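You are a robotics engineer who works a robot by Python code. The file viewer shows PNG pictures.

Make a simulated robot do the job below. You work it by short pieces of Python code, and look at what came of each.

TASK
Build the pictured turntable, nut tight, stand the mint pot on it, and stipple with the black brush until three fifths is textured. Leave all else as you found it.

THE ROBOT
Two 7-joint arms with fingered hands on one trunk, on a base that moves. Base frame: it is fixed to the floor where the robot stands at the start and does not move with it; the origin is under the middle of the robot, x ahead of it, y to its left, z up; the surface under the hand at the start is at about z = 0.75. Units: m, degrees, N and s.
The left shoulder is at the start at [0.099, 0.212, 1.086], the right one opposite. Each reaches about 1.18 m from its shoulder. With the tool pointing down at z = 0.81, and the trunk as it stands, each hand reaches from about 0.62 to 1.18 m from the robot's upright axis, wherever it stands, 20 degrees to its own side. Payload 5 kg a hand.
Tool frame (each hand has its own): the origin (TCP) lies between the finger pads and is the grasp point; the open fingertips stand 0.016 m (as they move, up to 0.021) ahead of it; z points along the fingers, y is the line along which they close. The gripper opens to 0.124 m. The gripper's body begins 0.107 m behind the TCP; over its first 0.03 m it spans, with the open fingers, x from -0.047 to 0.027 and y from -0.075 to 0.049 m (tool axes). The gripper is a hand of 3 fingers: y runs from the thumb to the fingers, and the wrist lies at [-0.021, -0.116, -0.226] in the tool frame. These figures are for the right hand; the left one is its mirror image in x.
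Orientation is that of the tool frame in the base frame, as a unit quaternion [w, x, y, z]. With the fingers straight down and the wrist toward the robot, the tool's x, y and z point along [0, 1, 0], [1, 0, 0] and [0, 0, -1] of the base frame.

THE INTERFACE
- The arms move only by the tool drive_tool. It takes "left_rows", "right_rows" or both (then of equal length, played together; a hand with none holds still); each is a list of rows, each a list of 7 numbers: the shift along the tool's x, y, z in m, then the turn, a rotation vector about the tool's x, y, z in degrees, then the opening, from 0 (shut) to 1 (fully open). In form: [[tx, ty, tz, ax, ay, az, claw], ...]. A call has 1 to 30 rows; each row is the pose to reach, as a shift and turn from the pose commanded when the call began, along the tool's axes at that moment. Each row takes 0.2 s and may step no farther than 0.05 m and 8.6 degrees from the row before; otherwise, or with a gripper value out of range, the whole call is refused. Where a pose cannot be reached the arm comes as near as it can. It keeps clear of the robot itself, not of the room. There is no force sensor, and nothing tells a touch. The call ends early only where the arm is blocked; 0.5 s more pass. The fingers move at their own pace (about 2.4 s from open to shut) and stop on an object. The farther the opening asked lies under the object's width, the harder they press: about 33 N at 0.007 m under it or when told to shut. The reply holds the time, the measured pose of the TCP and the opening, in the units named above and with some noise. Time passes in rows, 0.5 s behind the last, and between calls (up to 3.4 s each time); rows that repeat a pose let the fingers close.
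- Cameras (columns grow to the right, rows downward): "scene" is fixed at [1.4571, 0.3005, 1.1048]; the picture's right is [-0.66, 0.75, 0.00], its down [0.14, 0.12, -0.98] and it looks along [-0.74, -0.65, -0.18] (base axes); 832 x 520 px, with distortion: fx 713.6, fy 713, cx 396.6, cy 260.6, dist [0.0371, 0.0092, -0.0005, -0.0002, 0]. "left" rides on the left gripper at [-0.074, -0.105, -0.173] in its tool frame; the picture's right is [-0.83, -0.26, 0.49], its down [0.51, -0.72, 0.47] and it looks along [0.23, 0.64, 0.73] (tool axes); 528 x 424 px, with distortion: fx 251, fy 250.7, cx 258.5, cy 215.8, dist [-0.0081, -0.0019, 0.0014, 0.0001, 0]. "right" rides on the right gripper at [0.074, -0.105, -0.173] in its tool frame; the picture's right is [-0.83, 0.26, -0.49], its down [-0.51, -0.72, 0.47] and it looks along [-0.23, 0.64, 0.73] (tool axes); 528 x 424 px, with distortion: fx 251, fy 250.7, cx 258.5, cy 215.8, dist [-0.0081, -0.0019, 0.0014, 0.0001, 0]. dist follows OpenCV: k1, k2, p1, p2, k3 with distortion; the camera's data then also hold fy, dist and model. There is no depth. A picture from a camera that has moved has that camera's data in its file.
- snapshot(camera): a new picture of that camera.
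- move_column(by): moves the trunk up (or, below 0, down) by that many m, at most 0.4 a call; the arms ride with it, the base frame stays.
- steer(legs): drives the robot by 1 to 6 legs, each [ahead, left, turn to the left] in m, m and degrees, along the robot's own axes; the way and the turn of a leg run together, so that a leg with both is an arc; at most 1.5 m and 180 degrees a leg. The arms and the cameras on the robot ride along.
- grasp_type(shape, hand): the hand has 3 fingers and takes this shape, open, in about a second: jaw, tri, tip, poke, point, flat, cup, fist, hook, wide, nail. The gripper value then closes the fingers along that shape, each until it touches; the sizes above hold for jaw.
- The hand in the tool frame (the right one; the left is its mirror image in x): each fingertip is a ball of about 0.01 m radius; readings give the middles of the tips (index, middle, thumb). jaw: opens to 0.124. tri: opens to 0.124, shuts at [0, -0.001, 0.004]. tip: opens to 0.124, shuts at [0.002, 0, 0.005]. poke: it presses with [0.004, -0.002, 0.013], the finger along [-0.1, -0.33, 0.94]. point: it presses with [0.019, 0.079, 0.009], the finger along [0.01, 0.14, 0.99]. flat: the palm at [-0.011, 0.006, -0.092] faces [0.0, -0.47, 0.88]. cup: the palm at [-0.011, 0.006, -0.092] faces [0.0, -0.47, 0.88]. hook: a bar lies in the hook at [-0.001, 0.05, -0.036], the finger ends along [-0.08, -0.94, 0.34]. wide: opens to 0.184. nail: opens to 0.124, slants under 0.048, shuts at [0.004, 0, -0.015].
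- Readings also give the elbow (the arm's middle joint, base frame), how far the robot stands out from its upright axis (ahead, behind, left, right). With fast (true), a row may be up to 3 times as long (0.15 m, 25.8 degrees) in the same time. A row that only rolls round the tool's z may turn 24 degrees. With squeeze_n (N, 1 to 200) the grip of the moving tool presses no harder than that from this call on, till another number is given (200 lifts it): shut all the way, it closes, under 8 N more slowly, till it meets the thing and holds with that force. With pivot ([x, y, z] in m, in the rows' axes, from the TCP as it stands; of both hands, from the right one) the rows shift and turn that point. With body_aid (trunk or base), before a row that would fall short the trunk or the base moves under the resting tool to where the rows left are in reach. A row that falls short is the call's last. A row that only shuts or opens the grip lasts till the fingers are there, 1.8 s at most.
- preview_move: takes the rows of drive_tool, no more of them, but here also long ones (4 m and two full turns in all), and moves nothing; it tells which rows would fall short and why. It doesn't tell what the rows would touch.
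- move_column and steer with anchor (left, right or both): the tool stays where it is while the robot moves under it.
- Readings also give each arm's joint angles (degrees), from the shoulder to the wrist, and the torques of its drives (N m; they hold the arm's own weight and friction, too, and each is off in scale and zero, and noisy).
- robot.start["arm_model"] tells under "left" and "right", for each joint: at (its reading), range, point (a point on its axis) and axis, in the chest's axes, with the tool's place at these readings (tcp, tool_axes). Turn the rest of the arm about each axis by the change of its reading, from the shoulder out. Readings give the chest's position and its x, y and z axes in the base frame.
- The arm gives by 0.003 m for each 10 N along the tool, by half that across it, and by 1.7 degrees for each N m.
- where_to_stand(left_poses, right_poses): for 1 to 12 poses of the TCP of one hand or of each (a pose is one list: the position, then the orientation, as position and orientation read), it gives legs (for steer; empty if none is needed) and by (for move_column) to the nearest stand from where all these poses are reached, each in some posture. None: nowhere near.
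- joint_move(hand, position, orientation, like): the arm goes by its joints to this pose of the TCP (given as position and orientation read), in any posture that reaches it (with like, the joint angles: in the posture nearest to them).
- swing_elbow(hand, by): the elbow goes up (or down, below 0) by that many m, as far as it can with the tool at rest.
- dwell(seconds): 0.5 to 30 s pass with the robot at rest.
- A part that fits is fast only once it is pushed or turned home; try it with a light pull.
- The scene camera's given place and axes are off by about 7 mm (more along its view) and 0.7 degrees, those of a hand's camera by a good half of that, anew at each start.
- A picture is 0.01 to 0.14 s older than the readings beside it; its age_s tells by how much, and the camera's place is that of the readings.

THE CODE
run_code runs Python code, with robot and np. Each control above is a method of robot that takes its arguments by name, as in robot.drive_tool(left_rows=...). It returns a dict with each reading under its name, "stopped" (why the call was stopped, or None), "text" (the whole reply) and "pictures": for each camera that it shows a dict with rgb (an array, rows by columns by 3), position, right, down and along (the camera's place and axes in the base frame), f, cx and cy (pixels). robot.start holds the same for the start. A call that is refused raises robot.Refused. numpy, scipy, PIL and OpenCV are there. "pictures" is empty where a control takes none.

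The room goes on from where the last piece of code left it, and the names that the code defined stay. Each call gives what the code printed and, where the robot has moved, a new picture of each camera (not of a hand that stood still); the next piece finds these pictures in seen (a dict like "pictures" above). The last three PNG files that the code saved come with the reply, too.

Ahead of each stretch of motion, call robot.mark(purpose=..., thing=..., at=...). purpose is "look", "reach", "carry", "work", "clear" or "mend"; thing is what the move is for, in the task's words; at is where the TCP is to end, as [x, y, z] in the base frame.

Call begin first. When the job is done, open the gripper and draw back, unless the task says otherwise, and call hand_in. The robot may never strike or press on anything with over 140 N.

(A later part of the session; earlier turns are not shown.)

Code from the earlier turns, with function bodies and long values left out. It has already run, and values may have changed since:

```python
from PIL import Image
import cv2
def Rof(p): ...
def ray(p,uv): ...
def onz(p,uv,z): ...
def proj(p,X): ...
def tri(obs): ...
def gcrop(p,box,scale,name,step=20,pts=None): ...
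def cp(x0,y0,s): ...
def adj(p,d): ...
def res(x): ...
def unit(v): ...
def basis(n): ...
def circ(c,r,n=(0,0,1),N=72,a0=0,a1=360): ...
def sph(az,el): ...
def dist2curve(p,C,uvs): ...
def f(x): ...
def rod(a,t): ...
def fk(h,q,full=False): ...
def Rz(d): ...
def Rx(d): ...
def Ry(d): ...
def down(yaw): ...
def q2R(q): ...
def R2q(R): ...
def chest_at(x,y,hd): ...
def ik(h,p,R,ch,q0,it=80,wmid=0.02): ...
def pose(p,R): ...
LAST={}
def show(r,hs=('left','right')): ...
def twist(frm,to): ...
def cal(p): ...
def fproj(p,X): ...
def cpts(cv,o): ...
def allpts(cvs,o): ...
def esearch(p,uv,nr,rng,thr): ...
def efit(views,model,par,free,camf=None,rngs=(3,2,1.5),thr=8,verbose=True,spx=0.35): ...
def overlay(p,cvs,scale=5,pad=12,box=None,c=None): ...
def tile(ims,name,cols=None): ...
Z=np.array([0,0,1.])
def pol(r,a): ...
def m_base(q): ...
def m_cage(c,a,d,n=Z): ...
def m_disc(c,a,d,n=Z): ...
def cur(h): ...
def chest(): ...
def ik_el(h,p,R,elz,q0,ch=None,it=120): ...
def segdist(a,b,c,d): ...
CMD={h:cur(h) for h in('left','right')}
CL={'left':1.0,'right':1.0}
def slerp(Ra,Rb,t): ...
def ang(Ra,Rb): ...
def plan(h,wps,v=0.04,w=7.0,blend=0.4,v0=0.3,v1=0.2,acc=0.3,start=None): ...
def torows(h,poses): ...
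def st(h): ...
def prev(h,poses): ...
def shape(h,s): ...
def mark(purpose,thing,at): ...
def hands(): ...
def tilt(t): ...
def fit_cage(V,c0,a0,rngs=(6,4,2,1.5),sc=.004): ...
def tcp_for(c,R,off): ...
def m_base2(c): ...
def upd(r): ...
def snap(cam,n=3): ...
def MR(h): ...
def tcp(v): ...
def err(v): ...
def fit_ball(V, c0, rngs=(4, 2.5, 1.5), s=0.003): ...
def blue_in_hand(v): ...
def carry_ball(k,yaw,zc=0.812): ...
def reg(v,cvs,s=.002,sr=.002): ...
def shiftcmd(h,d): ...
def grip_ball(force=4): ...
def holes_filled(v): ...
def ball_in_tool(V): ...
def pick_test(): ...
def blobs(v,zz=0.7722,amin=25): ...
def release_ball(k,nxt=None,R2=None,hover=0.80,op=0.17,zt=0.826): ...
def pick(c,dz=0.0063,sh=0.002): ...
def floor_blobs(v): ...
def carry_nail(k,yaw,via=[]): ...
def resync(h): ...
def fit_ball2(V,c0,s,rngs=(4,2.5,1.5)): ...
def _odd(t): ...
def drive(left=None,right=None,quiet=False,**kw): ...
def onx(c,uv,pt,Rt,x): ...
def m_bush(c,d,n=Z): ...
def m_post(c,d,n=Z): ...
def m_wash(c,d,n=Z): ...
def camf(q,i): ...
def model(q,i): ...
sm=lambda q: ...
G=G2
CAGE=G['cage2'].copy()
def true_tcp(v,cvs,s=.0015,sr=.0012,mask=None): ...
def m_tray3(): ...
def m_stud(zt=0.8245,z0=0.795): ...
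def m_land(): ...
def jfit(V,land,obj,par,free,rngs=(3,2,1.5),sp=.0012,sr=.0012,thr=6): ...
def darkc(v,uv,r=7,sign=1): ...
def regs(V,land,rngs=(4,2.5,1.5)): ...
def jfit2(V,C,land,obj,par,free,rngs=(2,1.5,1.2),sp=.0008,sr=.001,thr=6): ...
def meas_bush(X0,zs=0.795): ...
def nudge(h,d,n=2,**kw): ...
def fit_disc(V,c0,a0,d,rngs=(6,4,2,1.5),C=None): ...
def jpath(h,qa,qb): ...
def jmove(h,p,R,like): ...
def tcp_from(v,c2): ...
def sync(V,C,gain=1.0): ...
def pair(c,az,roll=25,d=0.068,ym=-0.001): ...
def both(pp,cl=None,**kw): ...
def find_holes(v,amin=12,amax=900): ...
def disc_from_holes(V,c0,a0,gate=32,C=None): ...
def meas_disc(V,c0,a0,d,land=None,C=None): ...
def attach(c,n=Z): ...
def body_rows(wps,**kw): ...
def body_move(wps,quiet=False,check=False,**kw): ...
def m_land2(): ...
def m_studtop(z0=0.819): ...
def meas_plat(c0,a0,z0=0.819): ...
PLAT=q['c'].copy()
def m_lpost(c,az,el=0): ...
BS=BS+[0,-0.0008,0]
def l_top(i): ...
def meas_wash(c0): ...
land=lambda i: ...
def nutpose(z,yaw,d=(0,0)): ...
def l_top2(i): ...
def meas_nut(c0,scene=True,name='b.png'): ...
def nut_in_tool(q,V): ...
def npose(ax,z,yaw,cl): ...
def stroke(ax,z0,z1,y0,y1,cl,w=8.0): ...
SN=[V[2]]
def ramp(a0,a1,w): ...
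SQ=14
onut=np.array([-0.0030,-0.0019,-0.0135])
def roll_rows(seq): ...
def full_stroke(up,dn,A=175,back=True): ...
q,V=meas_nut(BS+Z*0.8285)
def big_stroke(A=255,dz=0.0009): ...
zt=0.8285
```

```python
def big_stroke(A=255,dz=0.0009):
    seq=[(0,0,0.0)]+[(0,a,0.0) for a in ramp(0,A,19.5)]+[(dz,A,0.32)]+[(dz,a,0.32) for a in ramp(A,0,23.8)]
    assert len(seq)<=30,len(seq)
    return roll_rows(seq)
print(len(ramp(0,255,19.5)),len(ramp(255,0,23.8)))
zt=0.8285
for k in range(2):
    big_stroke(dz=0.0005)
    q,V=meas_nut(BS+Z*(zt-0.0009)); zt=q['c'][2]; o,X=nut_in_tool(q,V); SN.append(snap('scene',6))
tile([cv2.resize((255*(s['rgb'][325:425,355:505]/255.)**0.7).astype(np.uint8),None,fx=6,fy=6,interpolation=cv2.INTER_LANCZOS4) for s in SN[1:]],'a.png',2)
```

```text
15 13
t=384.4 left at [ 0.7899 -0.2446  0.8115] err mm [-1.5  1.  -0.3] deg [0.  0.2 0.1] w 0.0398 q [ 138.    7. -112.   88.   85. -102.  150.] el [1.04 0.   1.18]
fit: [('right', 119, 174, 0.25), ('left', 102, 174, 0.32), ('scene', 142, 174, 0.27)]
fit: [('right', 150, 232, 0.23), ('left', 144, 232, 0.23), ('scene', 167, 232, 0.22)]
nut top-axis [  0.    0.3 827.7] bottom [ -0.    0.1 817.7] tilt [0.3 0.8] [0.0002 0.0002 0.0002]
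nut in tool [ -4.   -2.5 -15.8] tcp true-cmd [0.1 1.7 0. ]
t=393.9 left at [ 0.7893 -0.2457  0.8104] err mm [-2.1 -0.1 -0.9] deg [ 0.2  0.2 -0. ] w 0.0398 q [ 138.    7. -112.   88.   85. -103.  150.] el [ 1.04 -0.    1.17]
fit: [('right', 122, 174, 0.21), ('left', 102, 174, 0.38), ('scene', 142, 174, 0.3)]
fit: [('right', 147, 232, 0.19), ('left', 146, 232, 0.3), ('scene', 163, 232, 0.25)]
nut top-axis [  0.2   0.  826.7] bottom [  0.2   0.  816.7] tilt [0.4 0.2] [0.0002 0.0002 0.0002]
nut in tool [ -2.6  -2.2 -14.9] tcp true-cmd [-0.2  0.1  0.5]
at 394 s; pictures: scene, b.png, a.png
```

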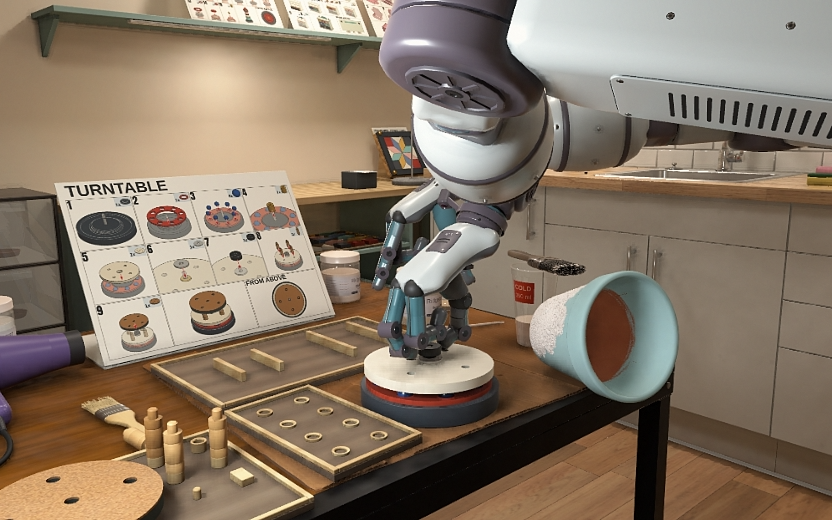

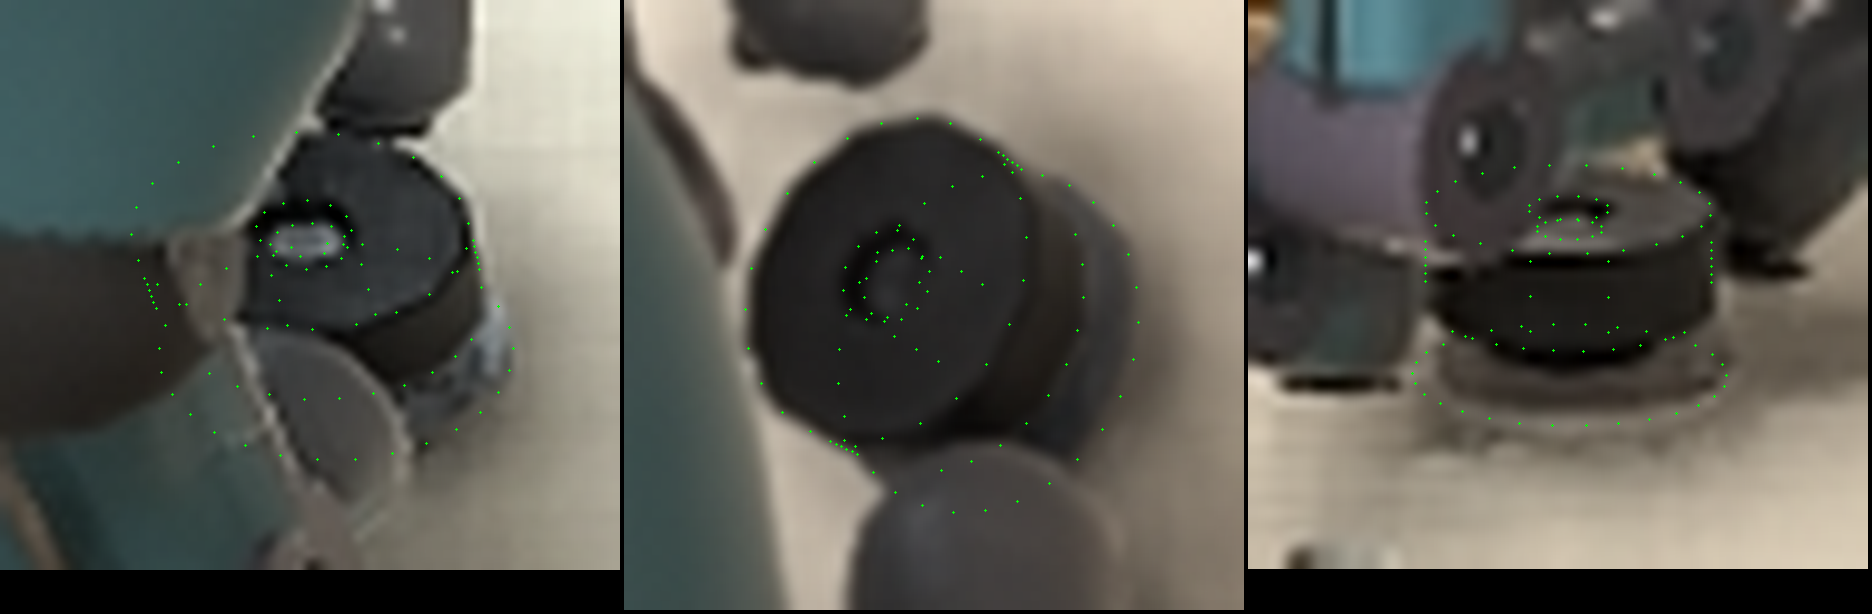

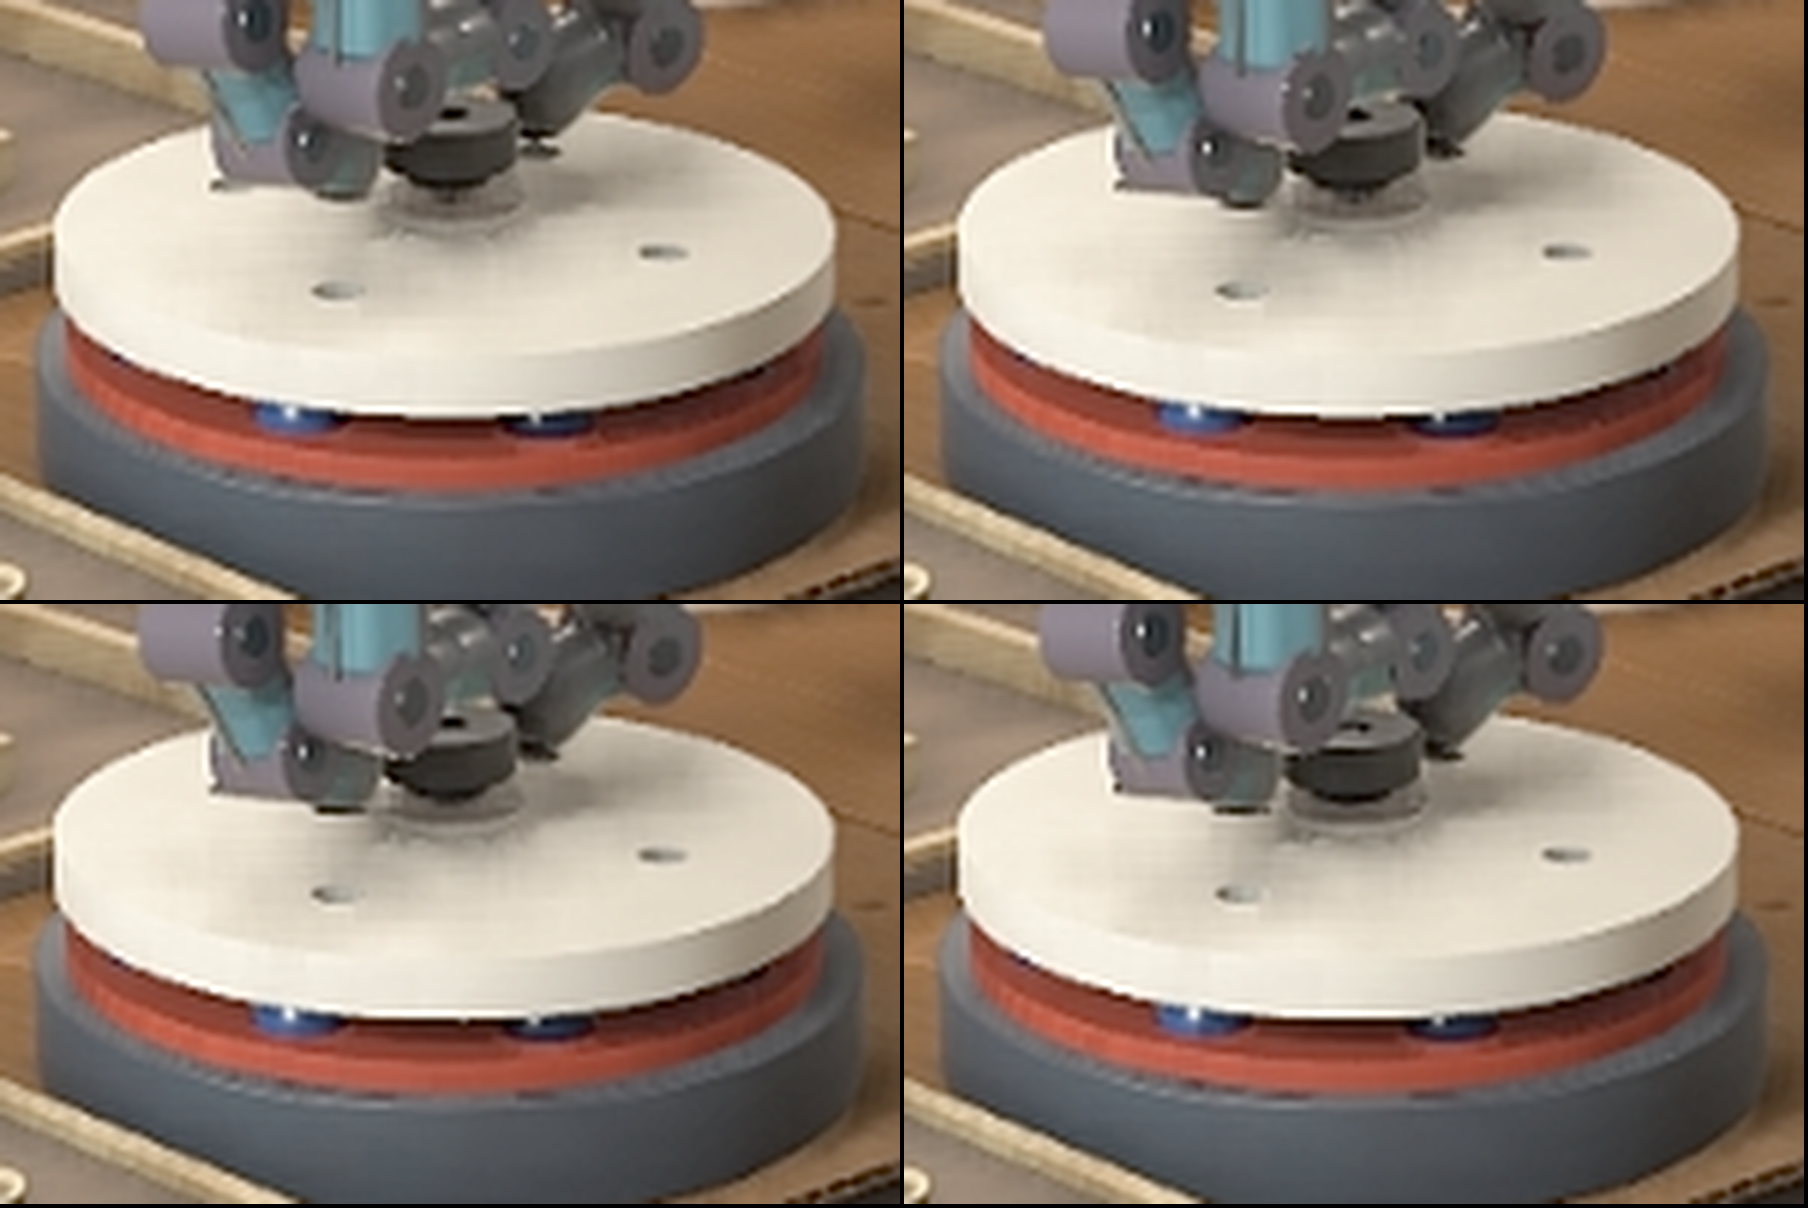

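```python
onut=np.array([-0.0032,-0.0021,-0.0135])
for k in range(3):
    z0=zt; big_stroke(dz=0.0009)
    q,V=meas_nut(BS+Z*(zt-0.0009)); zt=q['c'][2]; o,X=nut_in_tool(q,V); SN.append(snap('scene',6))
    if z0-zt<0.0005: break
tile([cv2.resize((255*(s['rgb'][325:425,355:505]/255.)**0.7).astype(np.uint8),None,fx=6,fy=6,interpolation=cv2.INTER_LANCZOS4) for s in SN[-4:]],'a.png',2)
```

```text
t=403.3 left at [ 0.7903 -0.2466  0.8103] err mm [-1.1 -1.  -0.1] deg [ 0.   0.  -0.1] w 0.0406 q [ 137.    7. -111.   88.   84. -103.  150.] el [1.04 0.   1.17]
fit: [('right', 121, 174, 0.22), ('left', 100, 174, 0.38), ('scene', 144, 174, 0.27)]
fit: [('right', 151, 232, 0.2), ('left', 146, 232, 0.31), ('scene', 167, 232, 0.25)]
nut top-axis [  0.1   0.1 826. ] bottom [  0.  -0. 816.] tilt [0.4 0.8] [0.0002 0.0002 0.0002]
nut in tool [ -4.4  -2.3 -15.7] tcp true-cmd [ 0.1  1.9 -0. ]
t=412.6 left at [ 0.7892 -0.2465  0.8083] err mm [-2.2 -0.9 -1.2] deg [-0.1  0.1 -0.3] w 0.0395 q [ 136.    8. -110.   88.   82. -104.  150.] el [ 1.04 -0.    1.16]
fit: [('right', 119, 174, 0.28), ('left', 65, 174, 0.37), ('scene', 142, 174, 0.26)]
fit: [('right', 143, 232, 0.27), ('left', 136, 232, 0.28), ('scene', 172, 232, 0.24)]
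nut top-axis [  0.3  -0.3 824.6] bottom [  0.3  -0.2 814.6] tilt [ 0.4 -0.3] [0.0002 0.0002 0.0002]
nut in tool [ -3.3  -2.7 -15.9] tcp true-cmd [ 0.6  0.4 -0.8]
t=422.0 left at [ 0.7899 -0.2445  0.8086] err mm [-1.5  1.1 -0. ] deg [-0.3  0.2  0.1] w 0.0416 q [ 139.    7. -113.   89.   85. -102.  151.] el [1.04 0.   1.18]
fit: [('right', 121, 174, 0.25), ('left', 97, 174, 0.39), ('scene', 140, 174, 0.28)]
fit: [('right', 155, 232, 0.24), ('left', 129, 232, 0.27), ('scene', 173, 232, 0.22)]
nut top-axis [  0.6  -0.1 824.6] bottom [  0.4  -0.3 814.6] tilt [1.2 1. ] [0.0002 0.0002 0.0002]
nut in tool [ -4.5  -3.1 -15.2] tcp true-cmd [1.3 1.6 0.8]
at 422 s; pictures: scene, b.png, a.png
```

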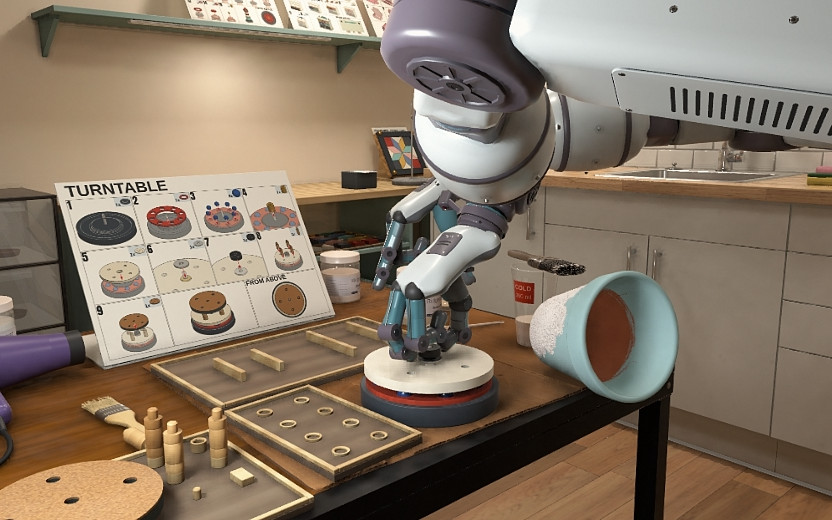

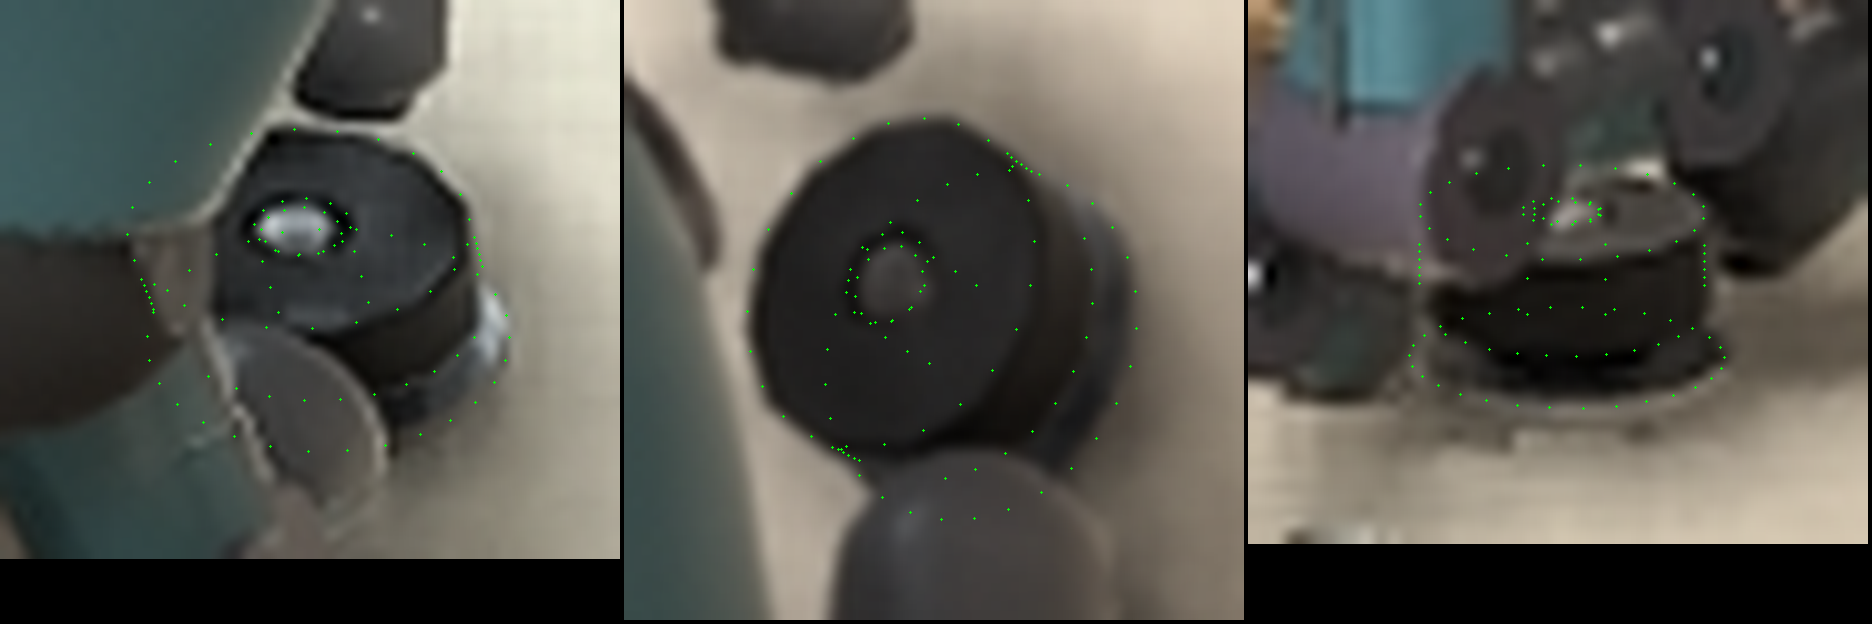

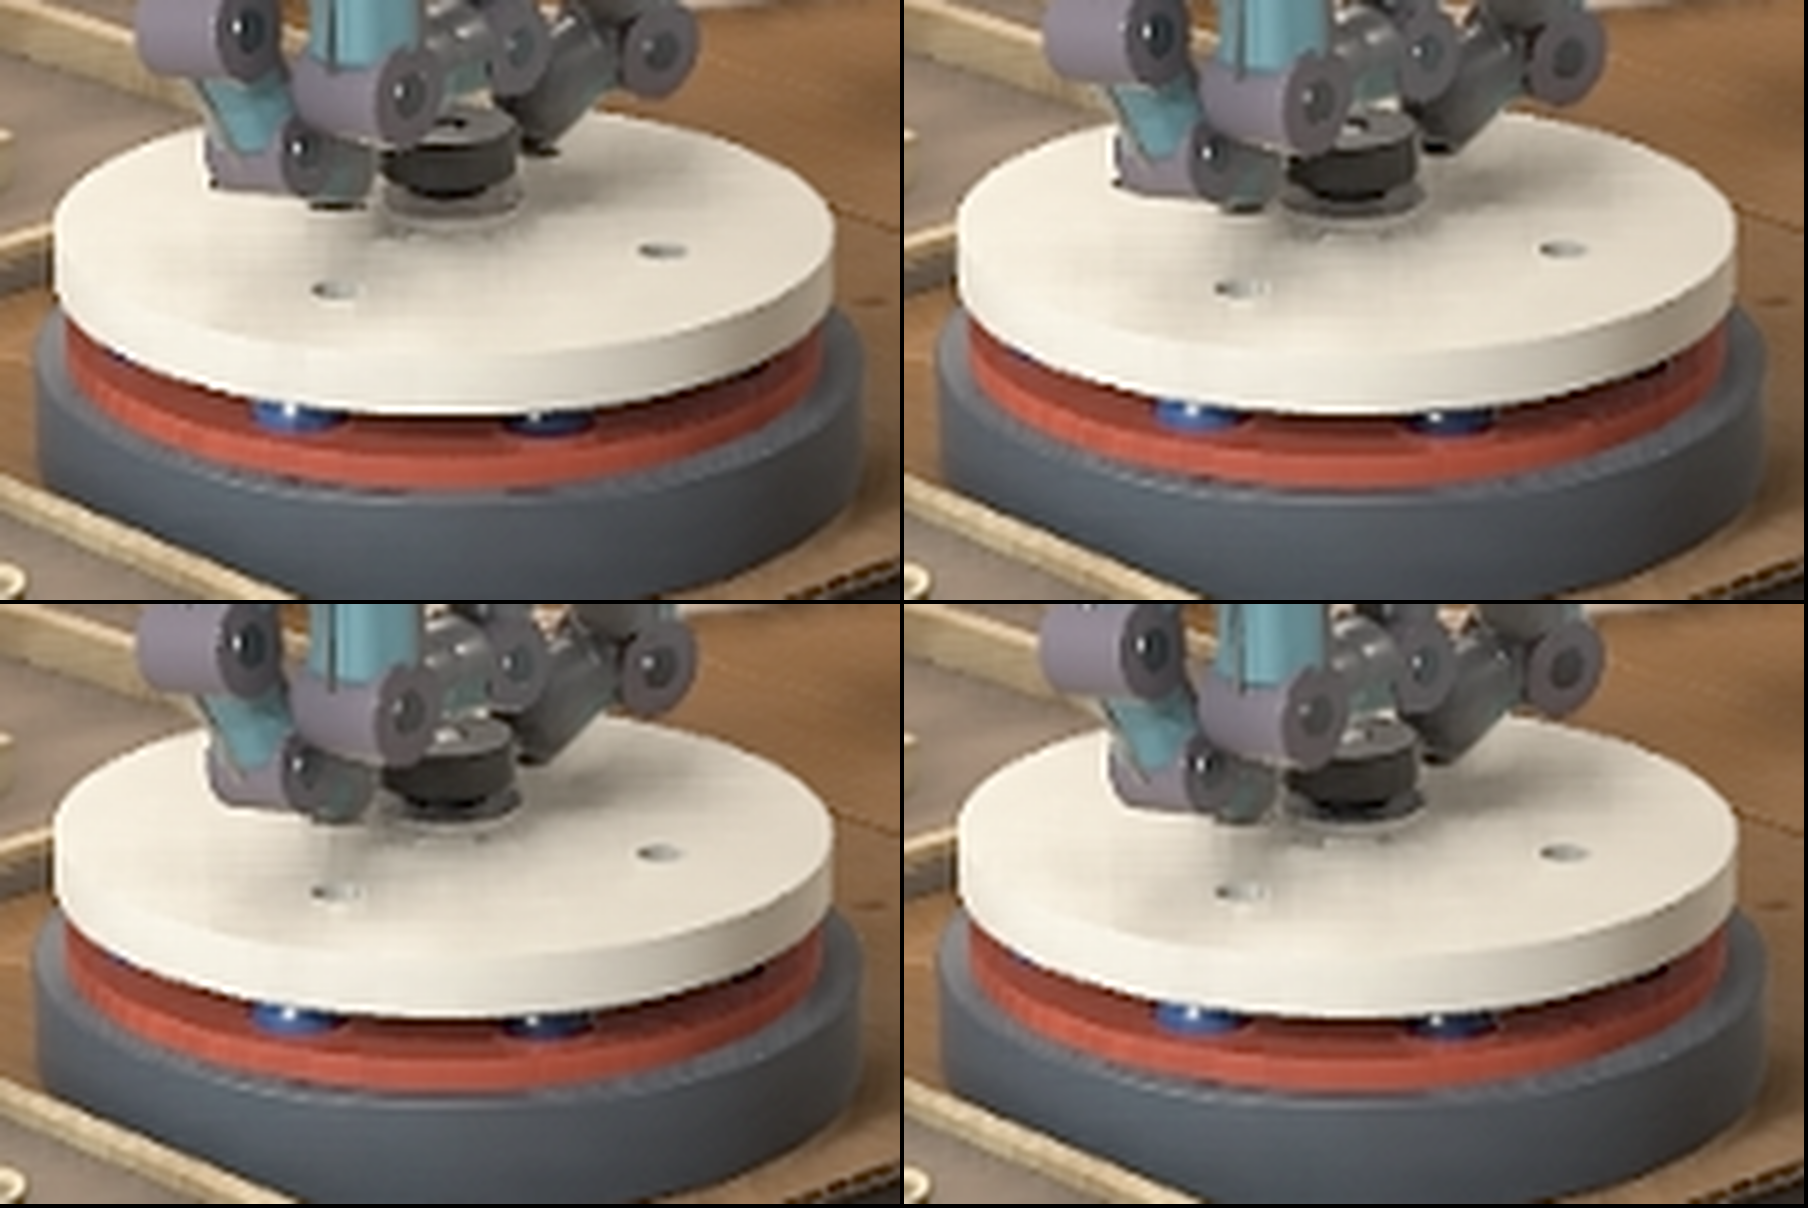

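```python
def nut_phase(v,c,ctr):
    a=np.arange(0,360,3.); X=np.array([ctr+pol(0.0142,t) for t in a]); X2=np.array([ctr+pol(0.0152,t) for t in a])
    uv=fproj(c,X); d=fproj(c,X2)-uv; s=np.linalg.norm(d,axis=1); nr=d/s[:,None]
    m,ok=esearch(v,uv,nr,1.6,8); r=((m-uv)*nr).sum(1)/s
    if ok.sum()<15: return None
    A=np.c_[np.ones(len(a)),np.cos(np.radians(a)),np.sin(np.radians(a)),np.cos(np.radians(12*a)),np.sin(np.radians(12*a))][ok]; w=np.ones(ok.sum())
    for it in range(8):
        x=np.linalg.lstsq(A*w[:,None],r[ok]*w,rcond=None)[0]; e=r[ok]-A@x; w=1/np.sqrt(1+(e/0.2)**2)
    return round(np.degrees(np.arctan2(x[4],x[3]))/12%30,1),round(np.hypot(x[3],x[4]),2),int(ok.sum())
def look_nut():
    global q,V
    q,V=meas_nut(BS+Z*zt,name='b.png'); print('phase',[nut_phase(V[i],q['_cams'][i],q['c']) for i in (0,1)],'torques',LAST['left_joint torques'],'w',LAST['left_width'],LAST['left_fingertips'][0],LAST['left_fingertips'][2]); SN.append(V[2])
    return np.hstack([cv2.resize((255*(V[1]['rgb'][245:295,225:285]/255.)**0.6).astype(np.uint8),None,fx=9,fy=9,interpolation=cv2.INTER_LANCZOS4),cv2.resize(V[2]['rgb'][330:420,355:505],None,fx=5,fy=5,interpolation=cv2.INTER_LANCZOS4)])
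zt=0.8243
ims=[look_nut()]
SQ=30
roll_rows([(0,0,0.0)]+[(0,a,0.0) for a in ramp(0,45,12)]); ims.append(look_nut())
tile(ims,'a.png',1)
```

```text
fit: [('right', 121, 174, 0.24), ('left', 95, 174, 0.39), ('scene', 139, 174, 0.28)]
fit: [('right', 154, 232, 0.25), ('left', 129, 232, 0.28), ('scene', 172, 232, 0.23)]
nut top-axis [  0.5  -0.1 824.6] bottom [  0.3  -0.3 814.6] tilt [1.1 1. ] [0.0002 0.0002 0.0002]
phase [(np.float64(13.7), np.float64(0.21), 87), (np.float64(12.1), np.float64(0.15), 108)] torques [47.46, 0.47, 18.84, -8.43, 0.04, -0.87, 0.05] w 0.0416 [-0.0045, 0.0298, -0.0148] [-0.0025, -0.031, -0.0154]
t=425.2 left at [ 0.7888 -0.2472  0.8084] err mm [-4.   1.  -0.2] deg [ 0.5 -0.2 -0.2] w 0.0134 q [ 142.   15. -116.  103.   67.  -82.  119.] el [1.1  0.03 1.21]
fit: [('right', 89, 174, 0.51), ('left', 37, 174, 0.59), ('scene', 92, 174, 0.45)]
fit: [('right', 95, 232, 0.31), ('left', 54, 232, 0.3), ('scene', 110, 232, 0.49)]
nut top-axis [ -2.1  -0.7 825.6] bottom [ -1.9  -0.5 815.6] tilt [-0.9 -1.2] [0.0003 0.0003 0.0003]
phase [(np.float64(3.6), np.float64(0.39), 38), (np.float64(12.7), np.float64(0.26), 48)] torques [48.33, 4.32, 17.41, -8.2, -0.01, -1.82, -0.02] w 0.0134 [-0.0103, 0.013, -0.0162] [-0.0028, -0.0199, -0.0178]
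at 426 s; pictures: scene, left, b.png, a.png
```

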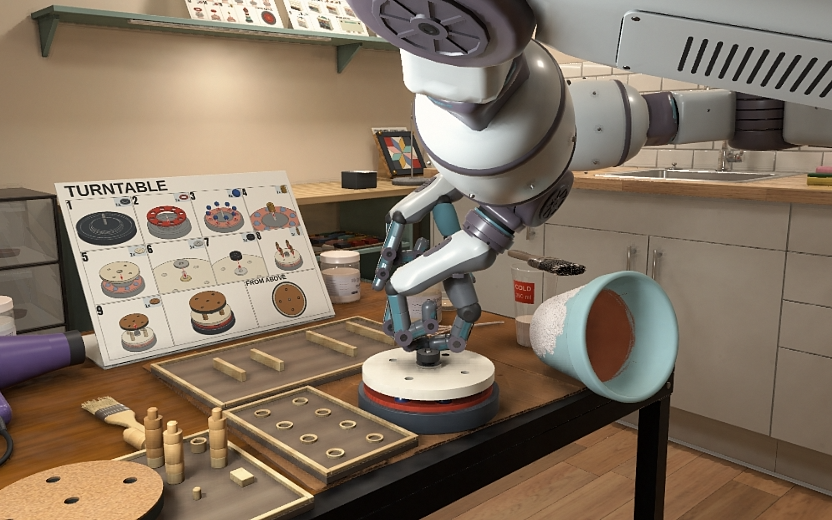

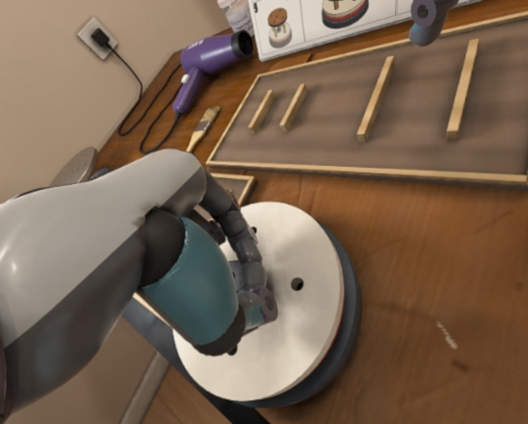

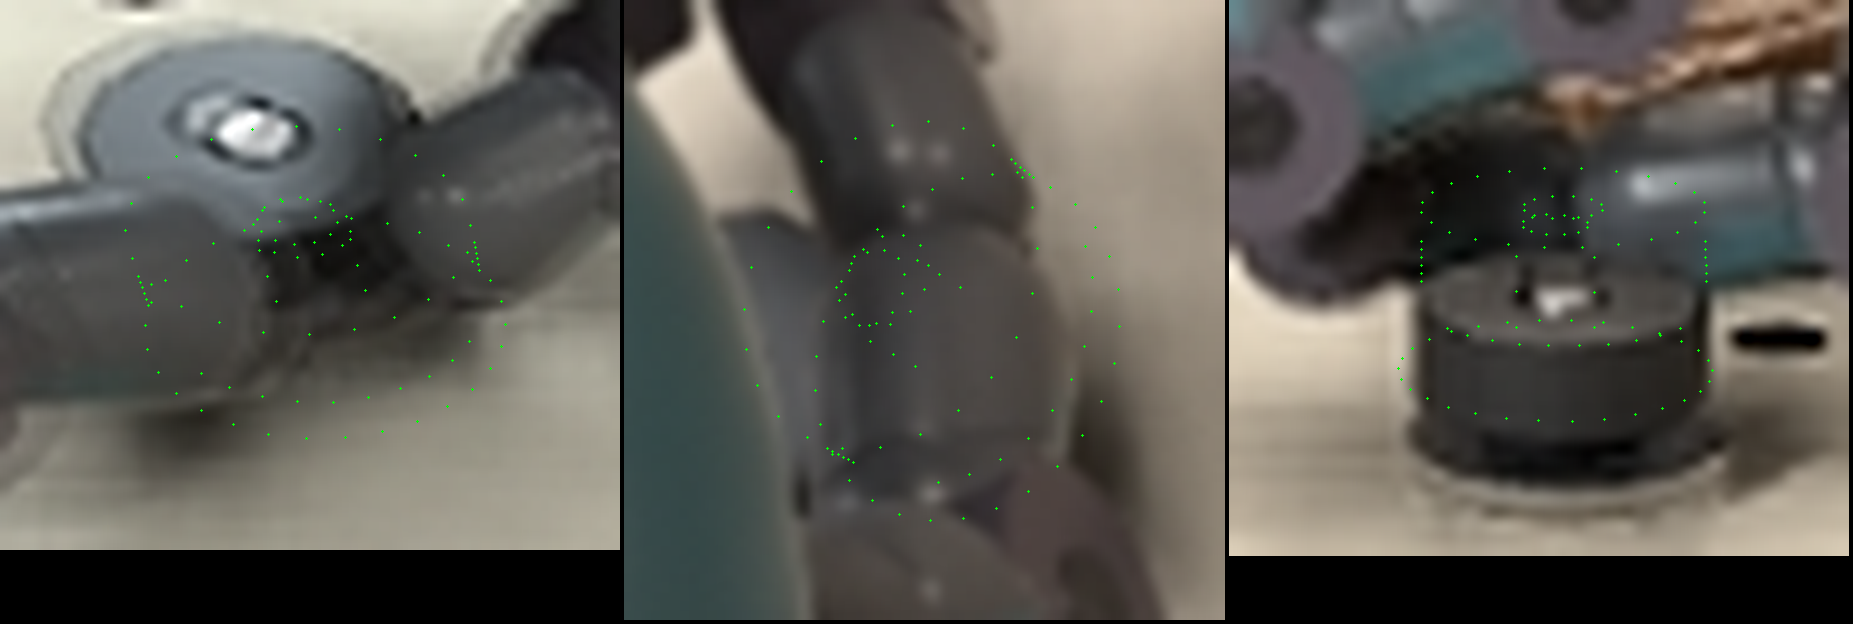

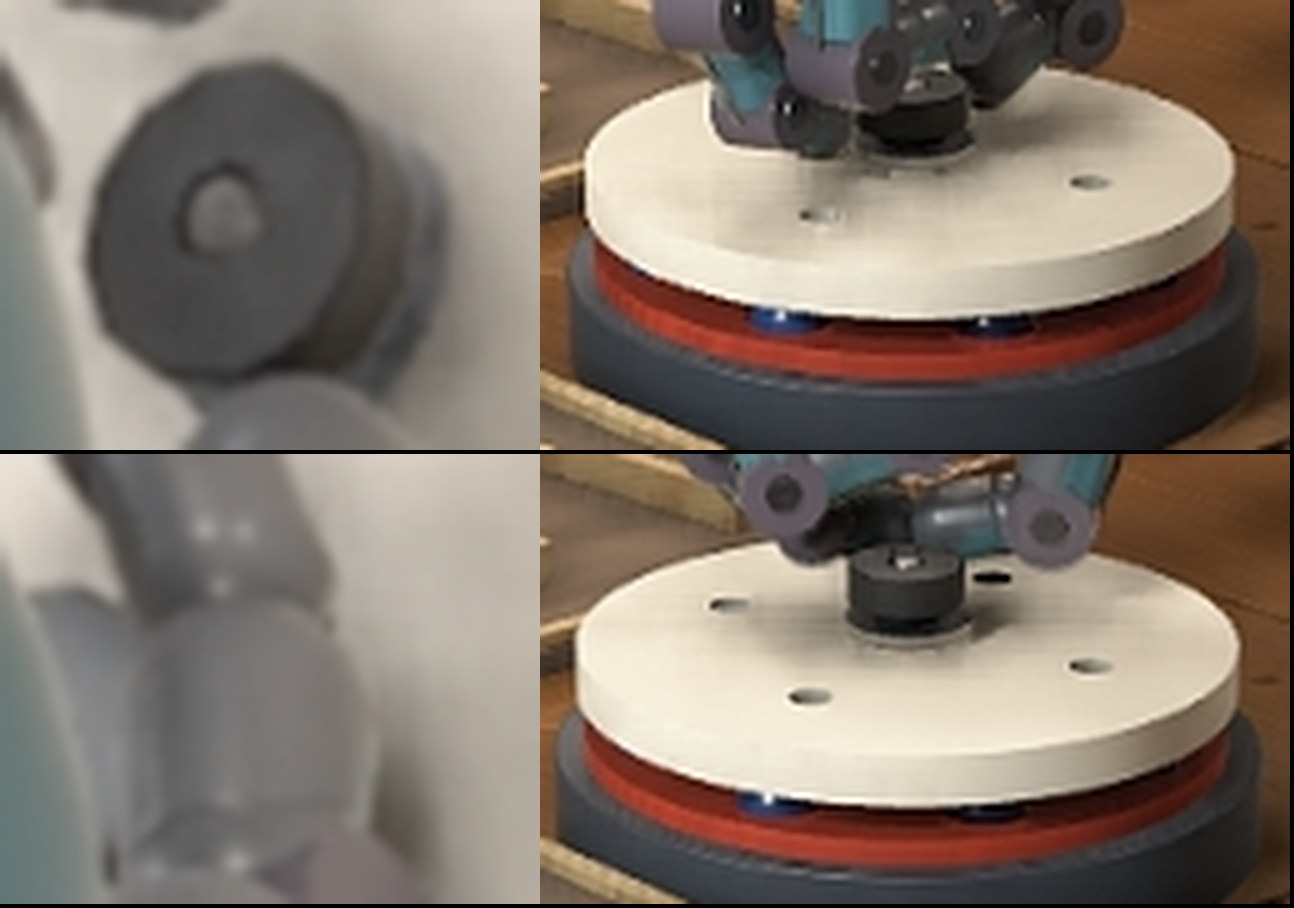

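```python
p,R=CMD['left']
mark('mend','nut',p+Z*0.045)
drive(left=[(p,R,0.40)]+plan('left',[(p+Z*0.045,R,0.6)],v=0.02,start=(p,R,0.40)),squeeze_n=25)
V=hands()+[snap('scene')]
ct,_=None,None
Image.fromarray(np.hstack([V[0]['rgb'],V[1]['rgb']])).resize((1848,742),Image.LANCZOS).save('a.png')
```

```text
t=427.9 left at [ 0.7918 -0.2482  0.8542] err mm [-1.   0.   0.6] deg [ 0.   0.  -0.4] w 0.0714 q [ 145.   16. -114.  104.   70.  -84.  117.] el [1.1  0.04 1.23]
at 428 s; pictures: scene, left, a.png
```

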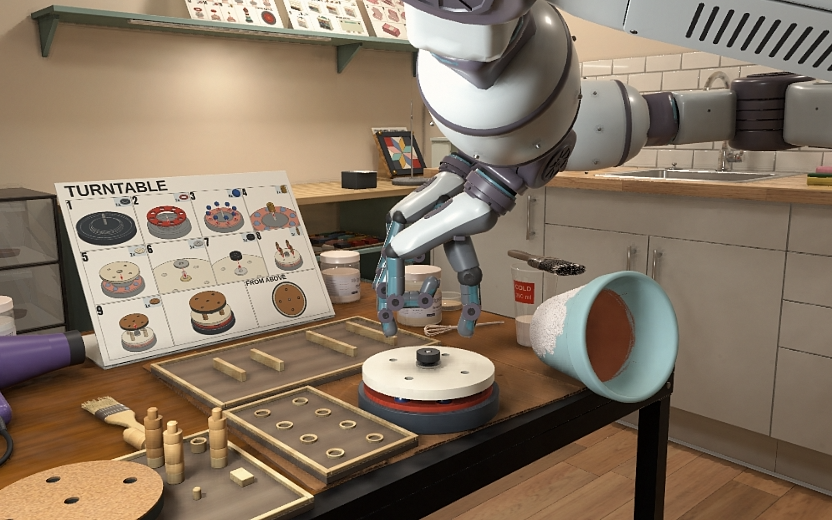

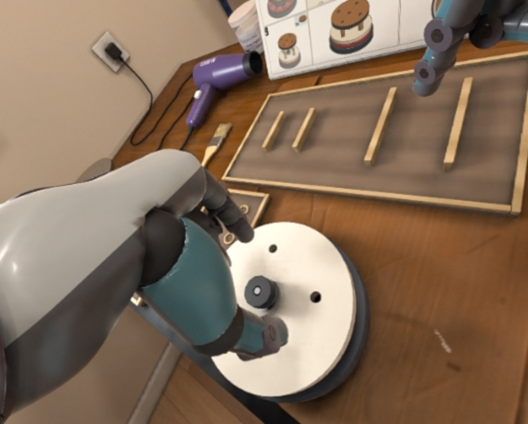

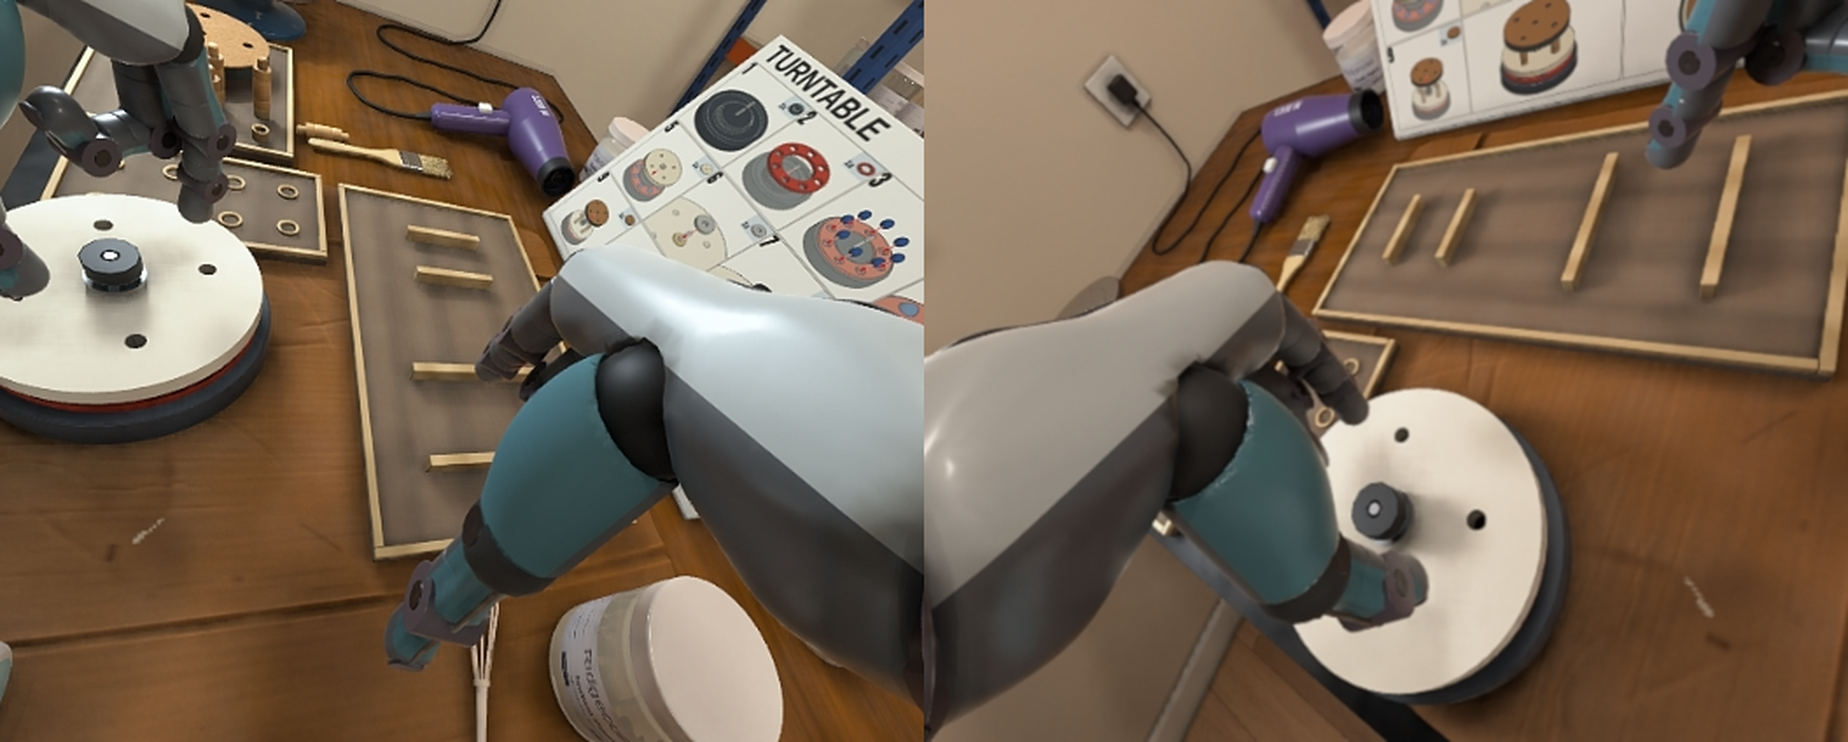

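```python
print(CAGE,PLAT,BS)
def m_tt(xy,a,nutz=0.8243,holes=True,nut=True):
    B=np.array([xy[0],xy[1],0.])
    cv=[('c',B+Z*0.8056,Z,0.082,(95,265),40),('c',B+Z*0.7937,Z,0.082,'near',30),('c',B+Z*0.7847,Z,0.080,(-35,35),16),('c',B+Z*0.7785,Z,0.0874,(-45,45),20),('c',B+Z*0.7549,Z,0.0874,(-40,40),20)]
    if holes: cv+=[('c',B+pol(0.05,a+90*k)+Z*0.8056,Z,0.005,'all',10) for k in range(4)]
    if nut: cv+=m_bush(B+Z*nutz,G['nutd'])[:3]
    return cv
def meas_tt(V,xy,a,rngs=(5,3,2,1.5),nut=True,extra=lambda i:[],name='b.png'):
    C=[cal(v) for v in V]; sg=np.array([[.0012]*3+[.0012]*3 if v['cam']!='scene' else [.0003]*6 for v in V])
    q=efit(V,lambda q,i:m_tt(q['xy'],q['a'][0],q['nz'][0],nut=nut)+extra(i),dict(xy=xy[:2],a=[a],nz=[0.8243],dv=np.zeros((len(V),6))),dict(xy=.005,a=3,nz=.001,dv=sg),camf=lambda q,i:adj(C[i],q['dv'][i]),rngs=rngs,thr=6)
    print('axis',q['xy'],'holes',q['a'].round(1),'nut top',q['nz'],q['_sd']['xy'],q['_sd']['nz'])
    if name: tile([overlay(v,m_tt(q['xy'],q['a'][0],q['nz'][0],nut=nut),640,pad=8,c=c) for v,c in zip(V,q['_cams'])],name)
    return q
X,e=tri([(cal(V[0]),(63,146.5)),(cal(V[1]),(257,291)),(cal(V[2]),(428,351))]); print(X,e)
qt=meas_tt(V,X,14.5)
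```

```text
[ 0.7888 -0.2463  0.7847] [ 0.7885 -0.2491  0.8056] [ 0.7887 -0.2481  0.    ]
[ 0.8021 -0.2385  0.8249] [array([0.5, 1.1]), array([-1. ,  0.1]), array([-0. , -0.3])]
fit: [('right', 178, 214, 0.2), ('left', 158, 214, 0.24), ('scene', 201, 214, 0.16)]
axis [ 0.8026 -0.2385] holes [12.3] nut top [0.8248] [0.0005 0.0005] [0.0002]
at 428 s; pictures: b.png
```

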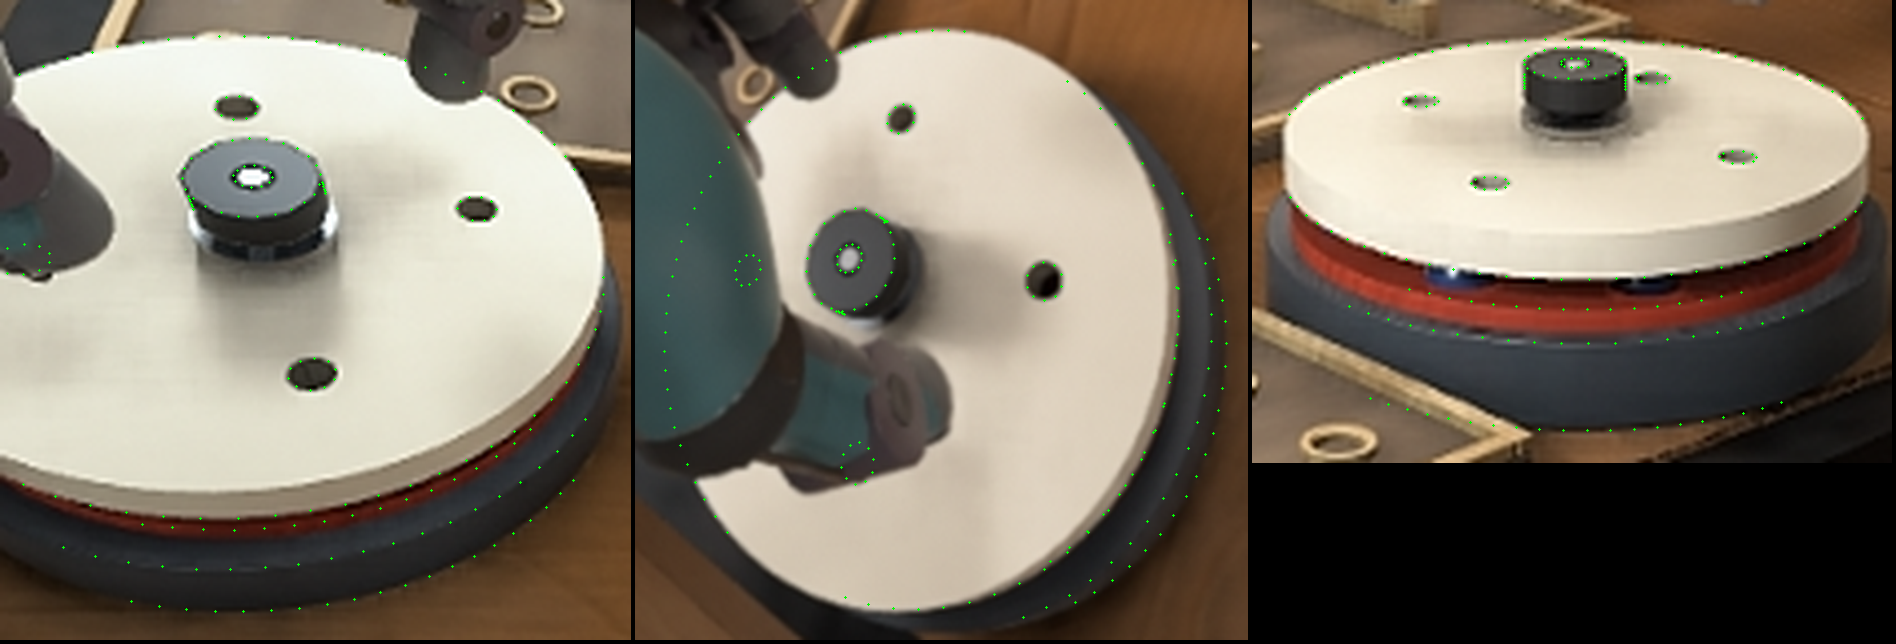

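```python
def set_axis(xy):
    global BS,PLAT,CAGE
    BS=np.array([xy[0],xy[1],0.]); PLAT=BS+Z*0.8056; CAGE=BS+Z*0.7847
set_axis(qt['xy']); PLATA=qt['a'][0]
print('phase',[nut_phase(V[i],qt['_cams'][i],BS+Z*0.8246) for i in (0,1)])
sync(V[:2],qt['_cams'][:2])
shape('left','tri')
onut=np.array([0.0,0.0010,0.0])
R=down(-50); pt=BS+Z*0.8255-R@onut
mark('reach','nut',pt)
drive(left=plan('left',[(pt+Z*0.022,R,0.42),(pt+Z*0.002,R,0.36)],v=0.012),squeeze_n=25)
print(LAST['left_fingertips'])
V=hands()+[snap('scene')]
qt=meas_tt(V,BS,PLATA,rngs=(3,2,1.5))
X,Rt=tcp_from(V[1],qt['_cams'][1]); print('nut in tool',Rt.T@(np.r_[qt['xy'],0.8246]-X))
```

```text
phase [(np.float64(3.4), np.float64(0.2), 115), (np.float64(2.6), np.float64(0.16), 112)]
right true-cmd [-0.4  1.7 -1.9] [ 0.12  0.11 -0.09]
left true-cmd [0.  0.4 0.3] [ 0.06  0.06 -0.34]
left tri 0.1142 [[-0.0103, 0.0654, 0.0057], [0.0122, 0.0644, 0.0052], [0.0002, -0.0714, 0.0029]]
t=431.5 left at [ 0.7998 -0.238   0.8254] err mm [-2.1 -0.2 -2.1] deg [ 0.  -0.1 -0.4] w 0.0466 q [ 144.   17. -115.  105.   67.  -83.  119.] el [1.12 0.04 1.22]
[[-0.0121, 0.0332, 0.0045], [0.0126, 0.0323, 0.0044], [0.0, -0.034, 0.0026]]
fit: [('right', 171, 214, 0.22), ('left', 158, 214, 0.3), ('scene', 189, 214, 0.18)]
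axis [ 0.8031 -0.2382] holes [12.4] nut top [0.8247] [0.0005 0.0005] [0.0002]
nut in tool [0.0011 0.0008 0.0022]
at 432 s; pictures: scene, left, b.png
```

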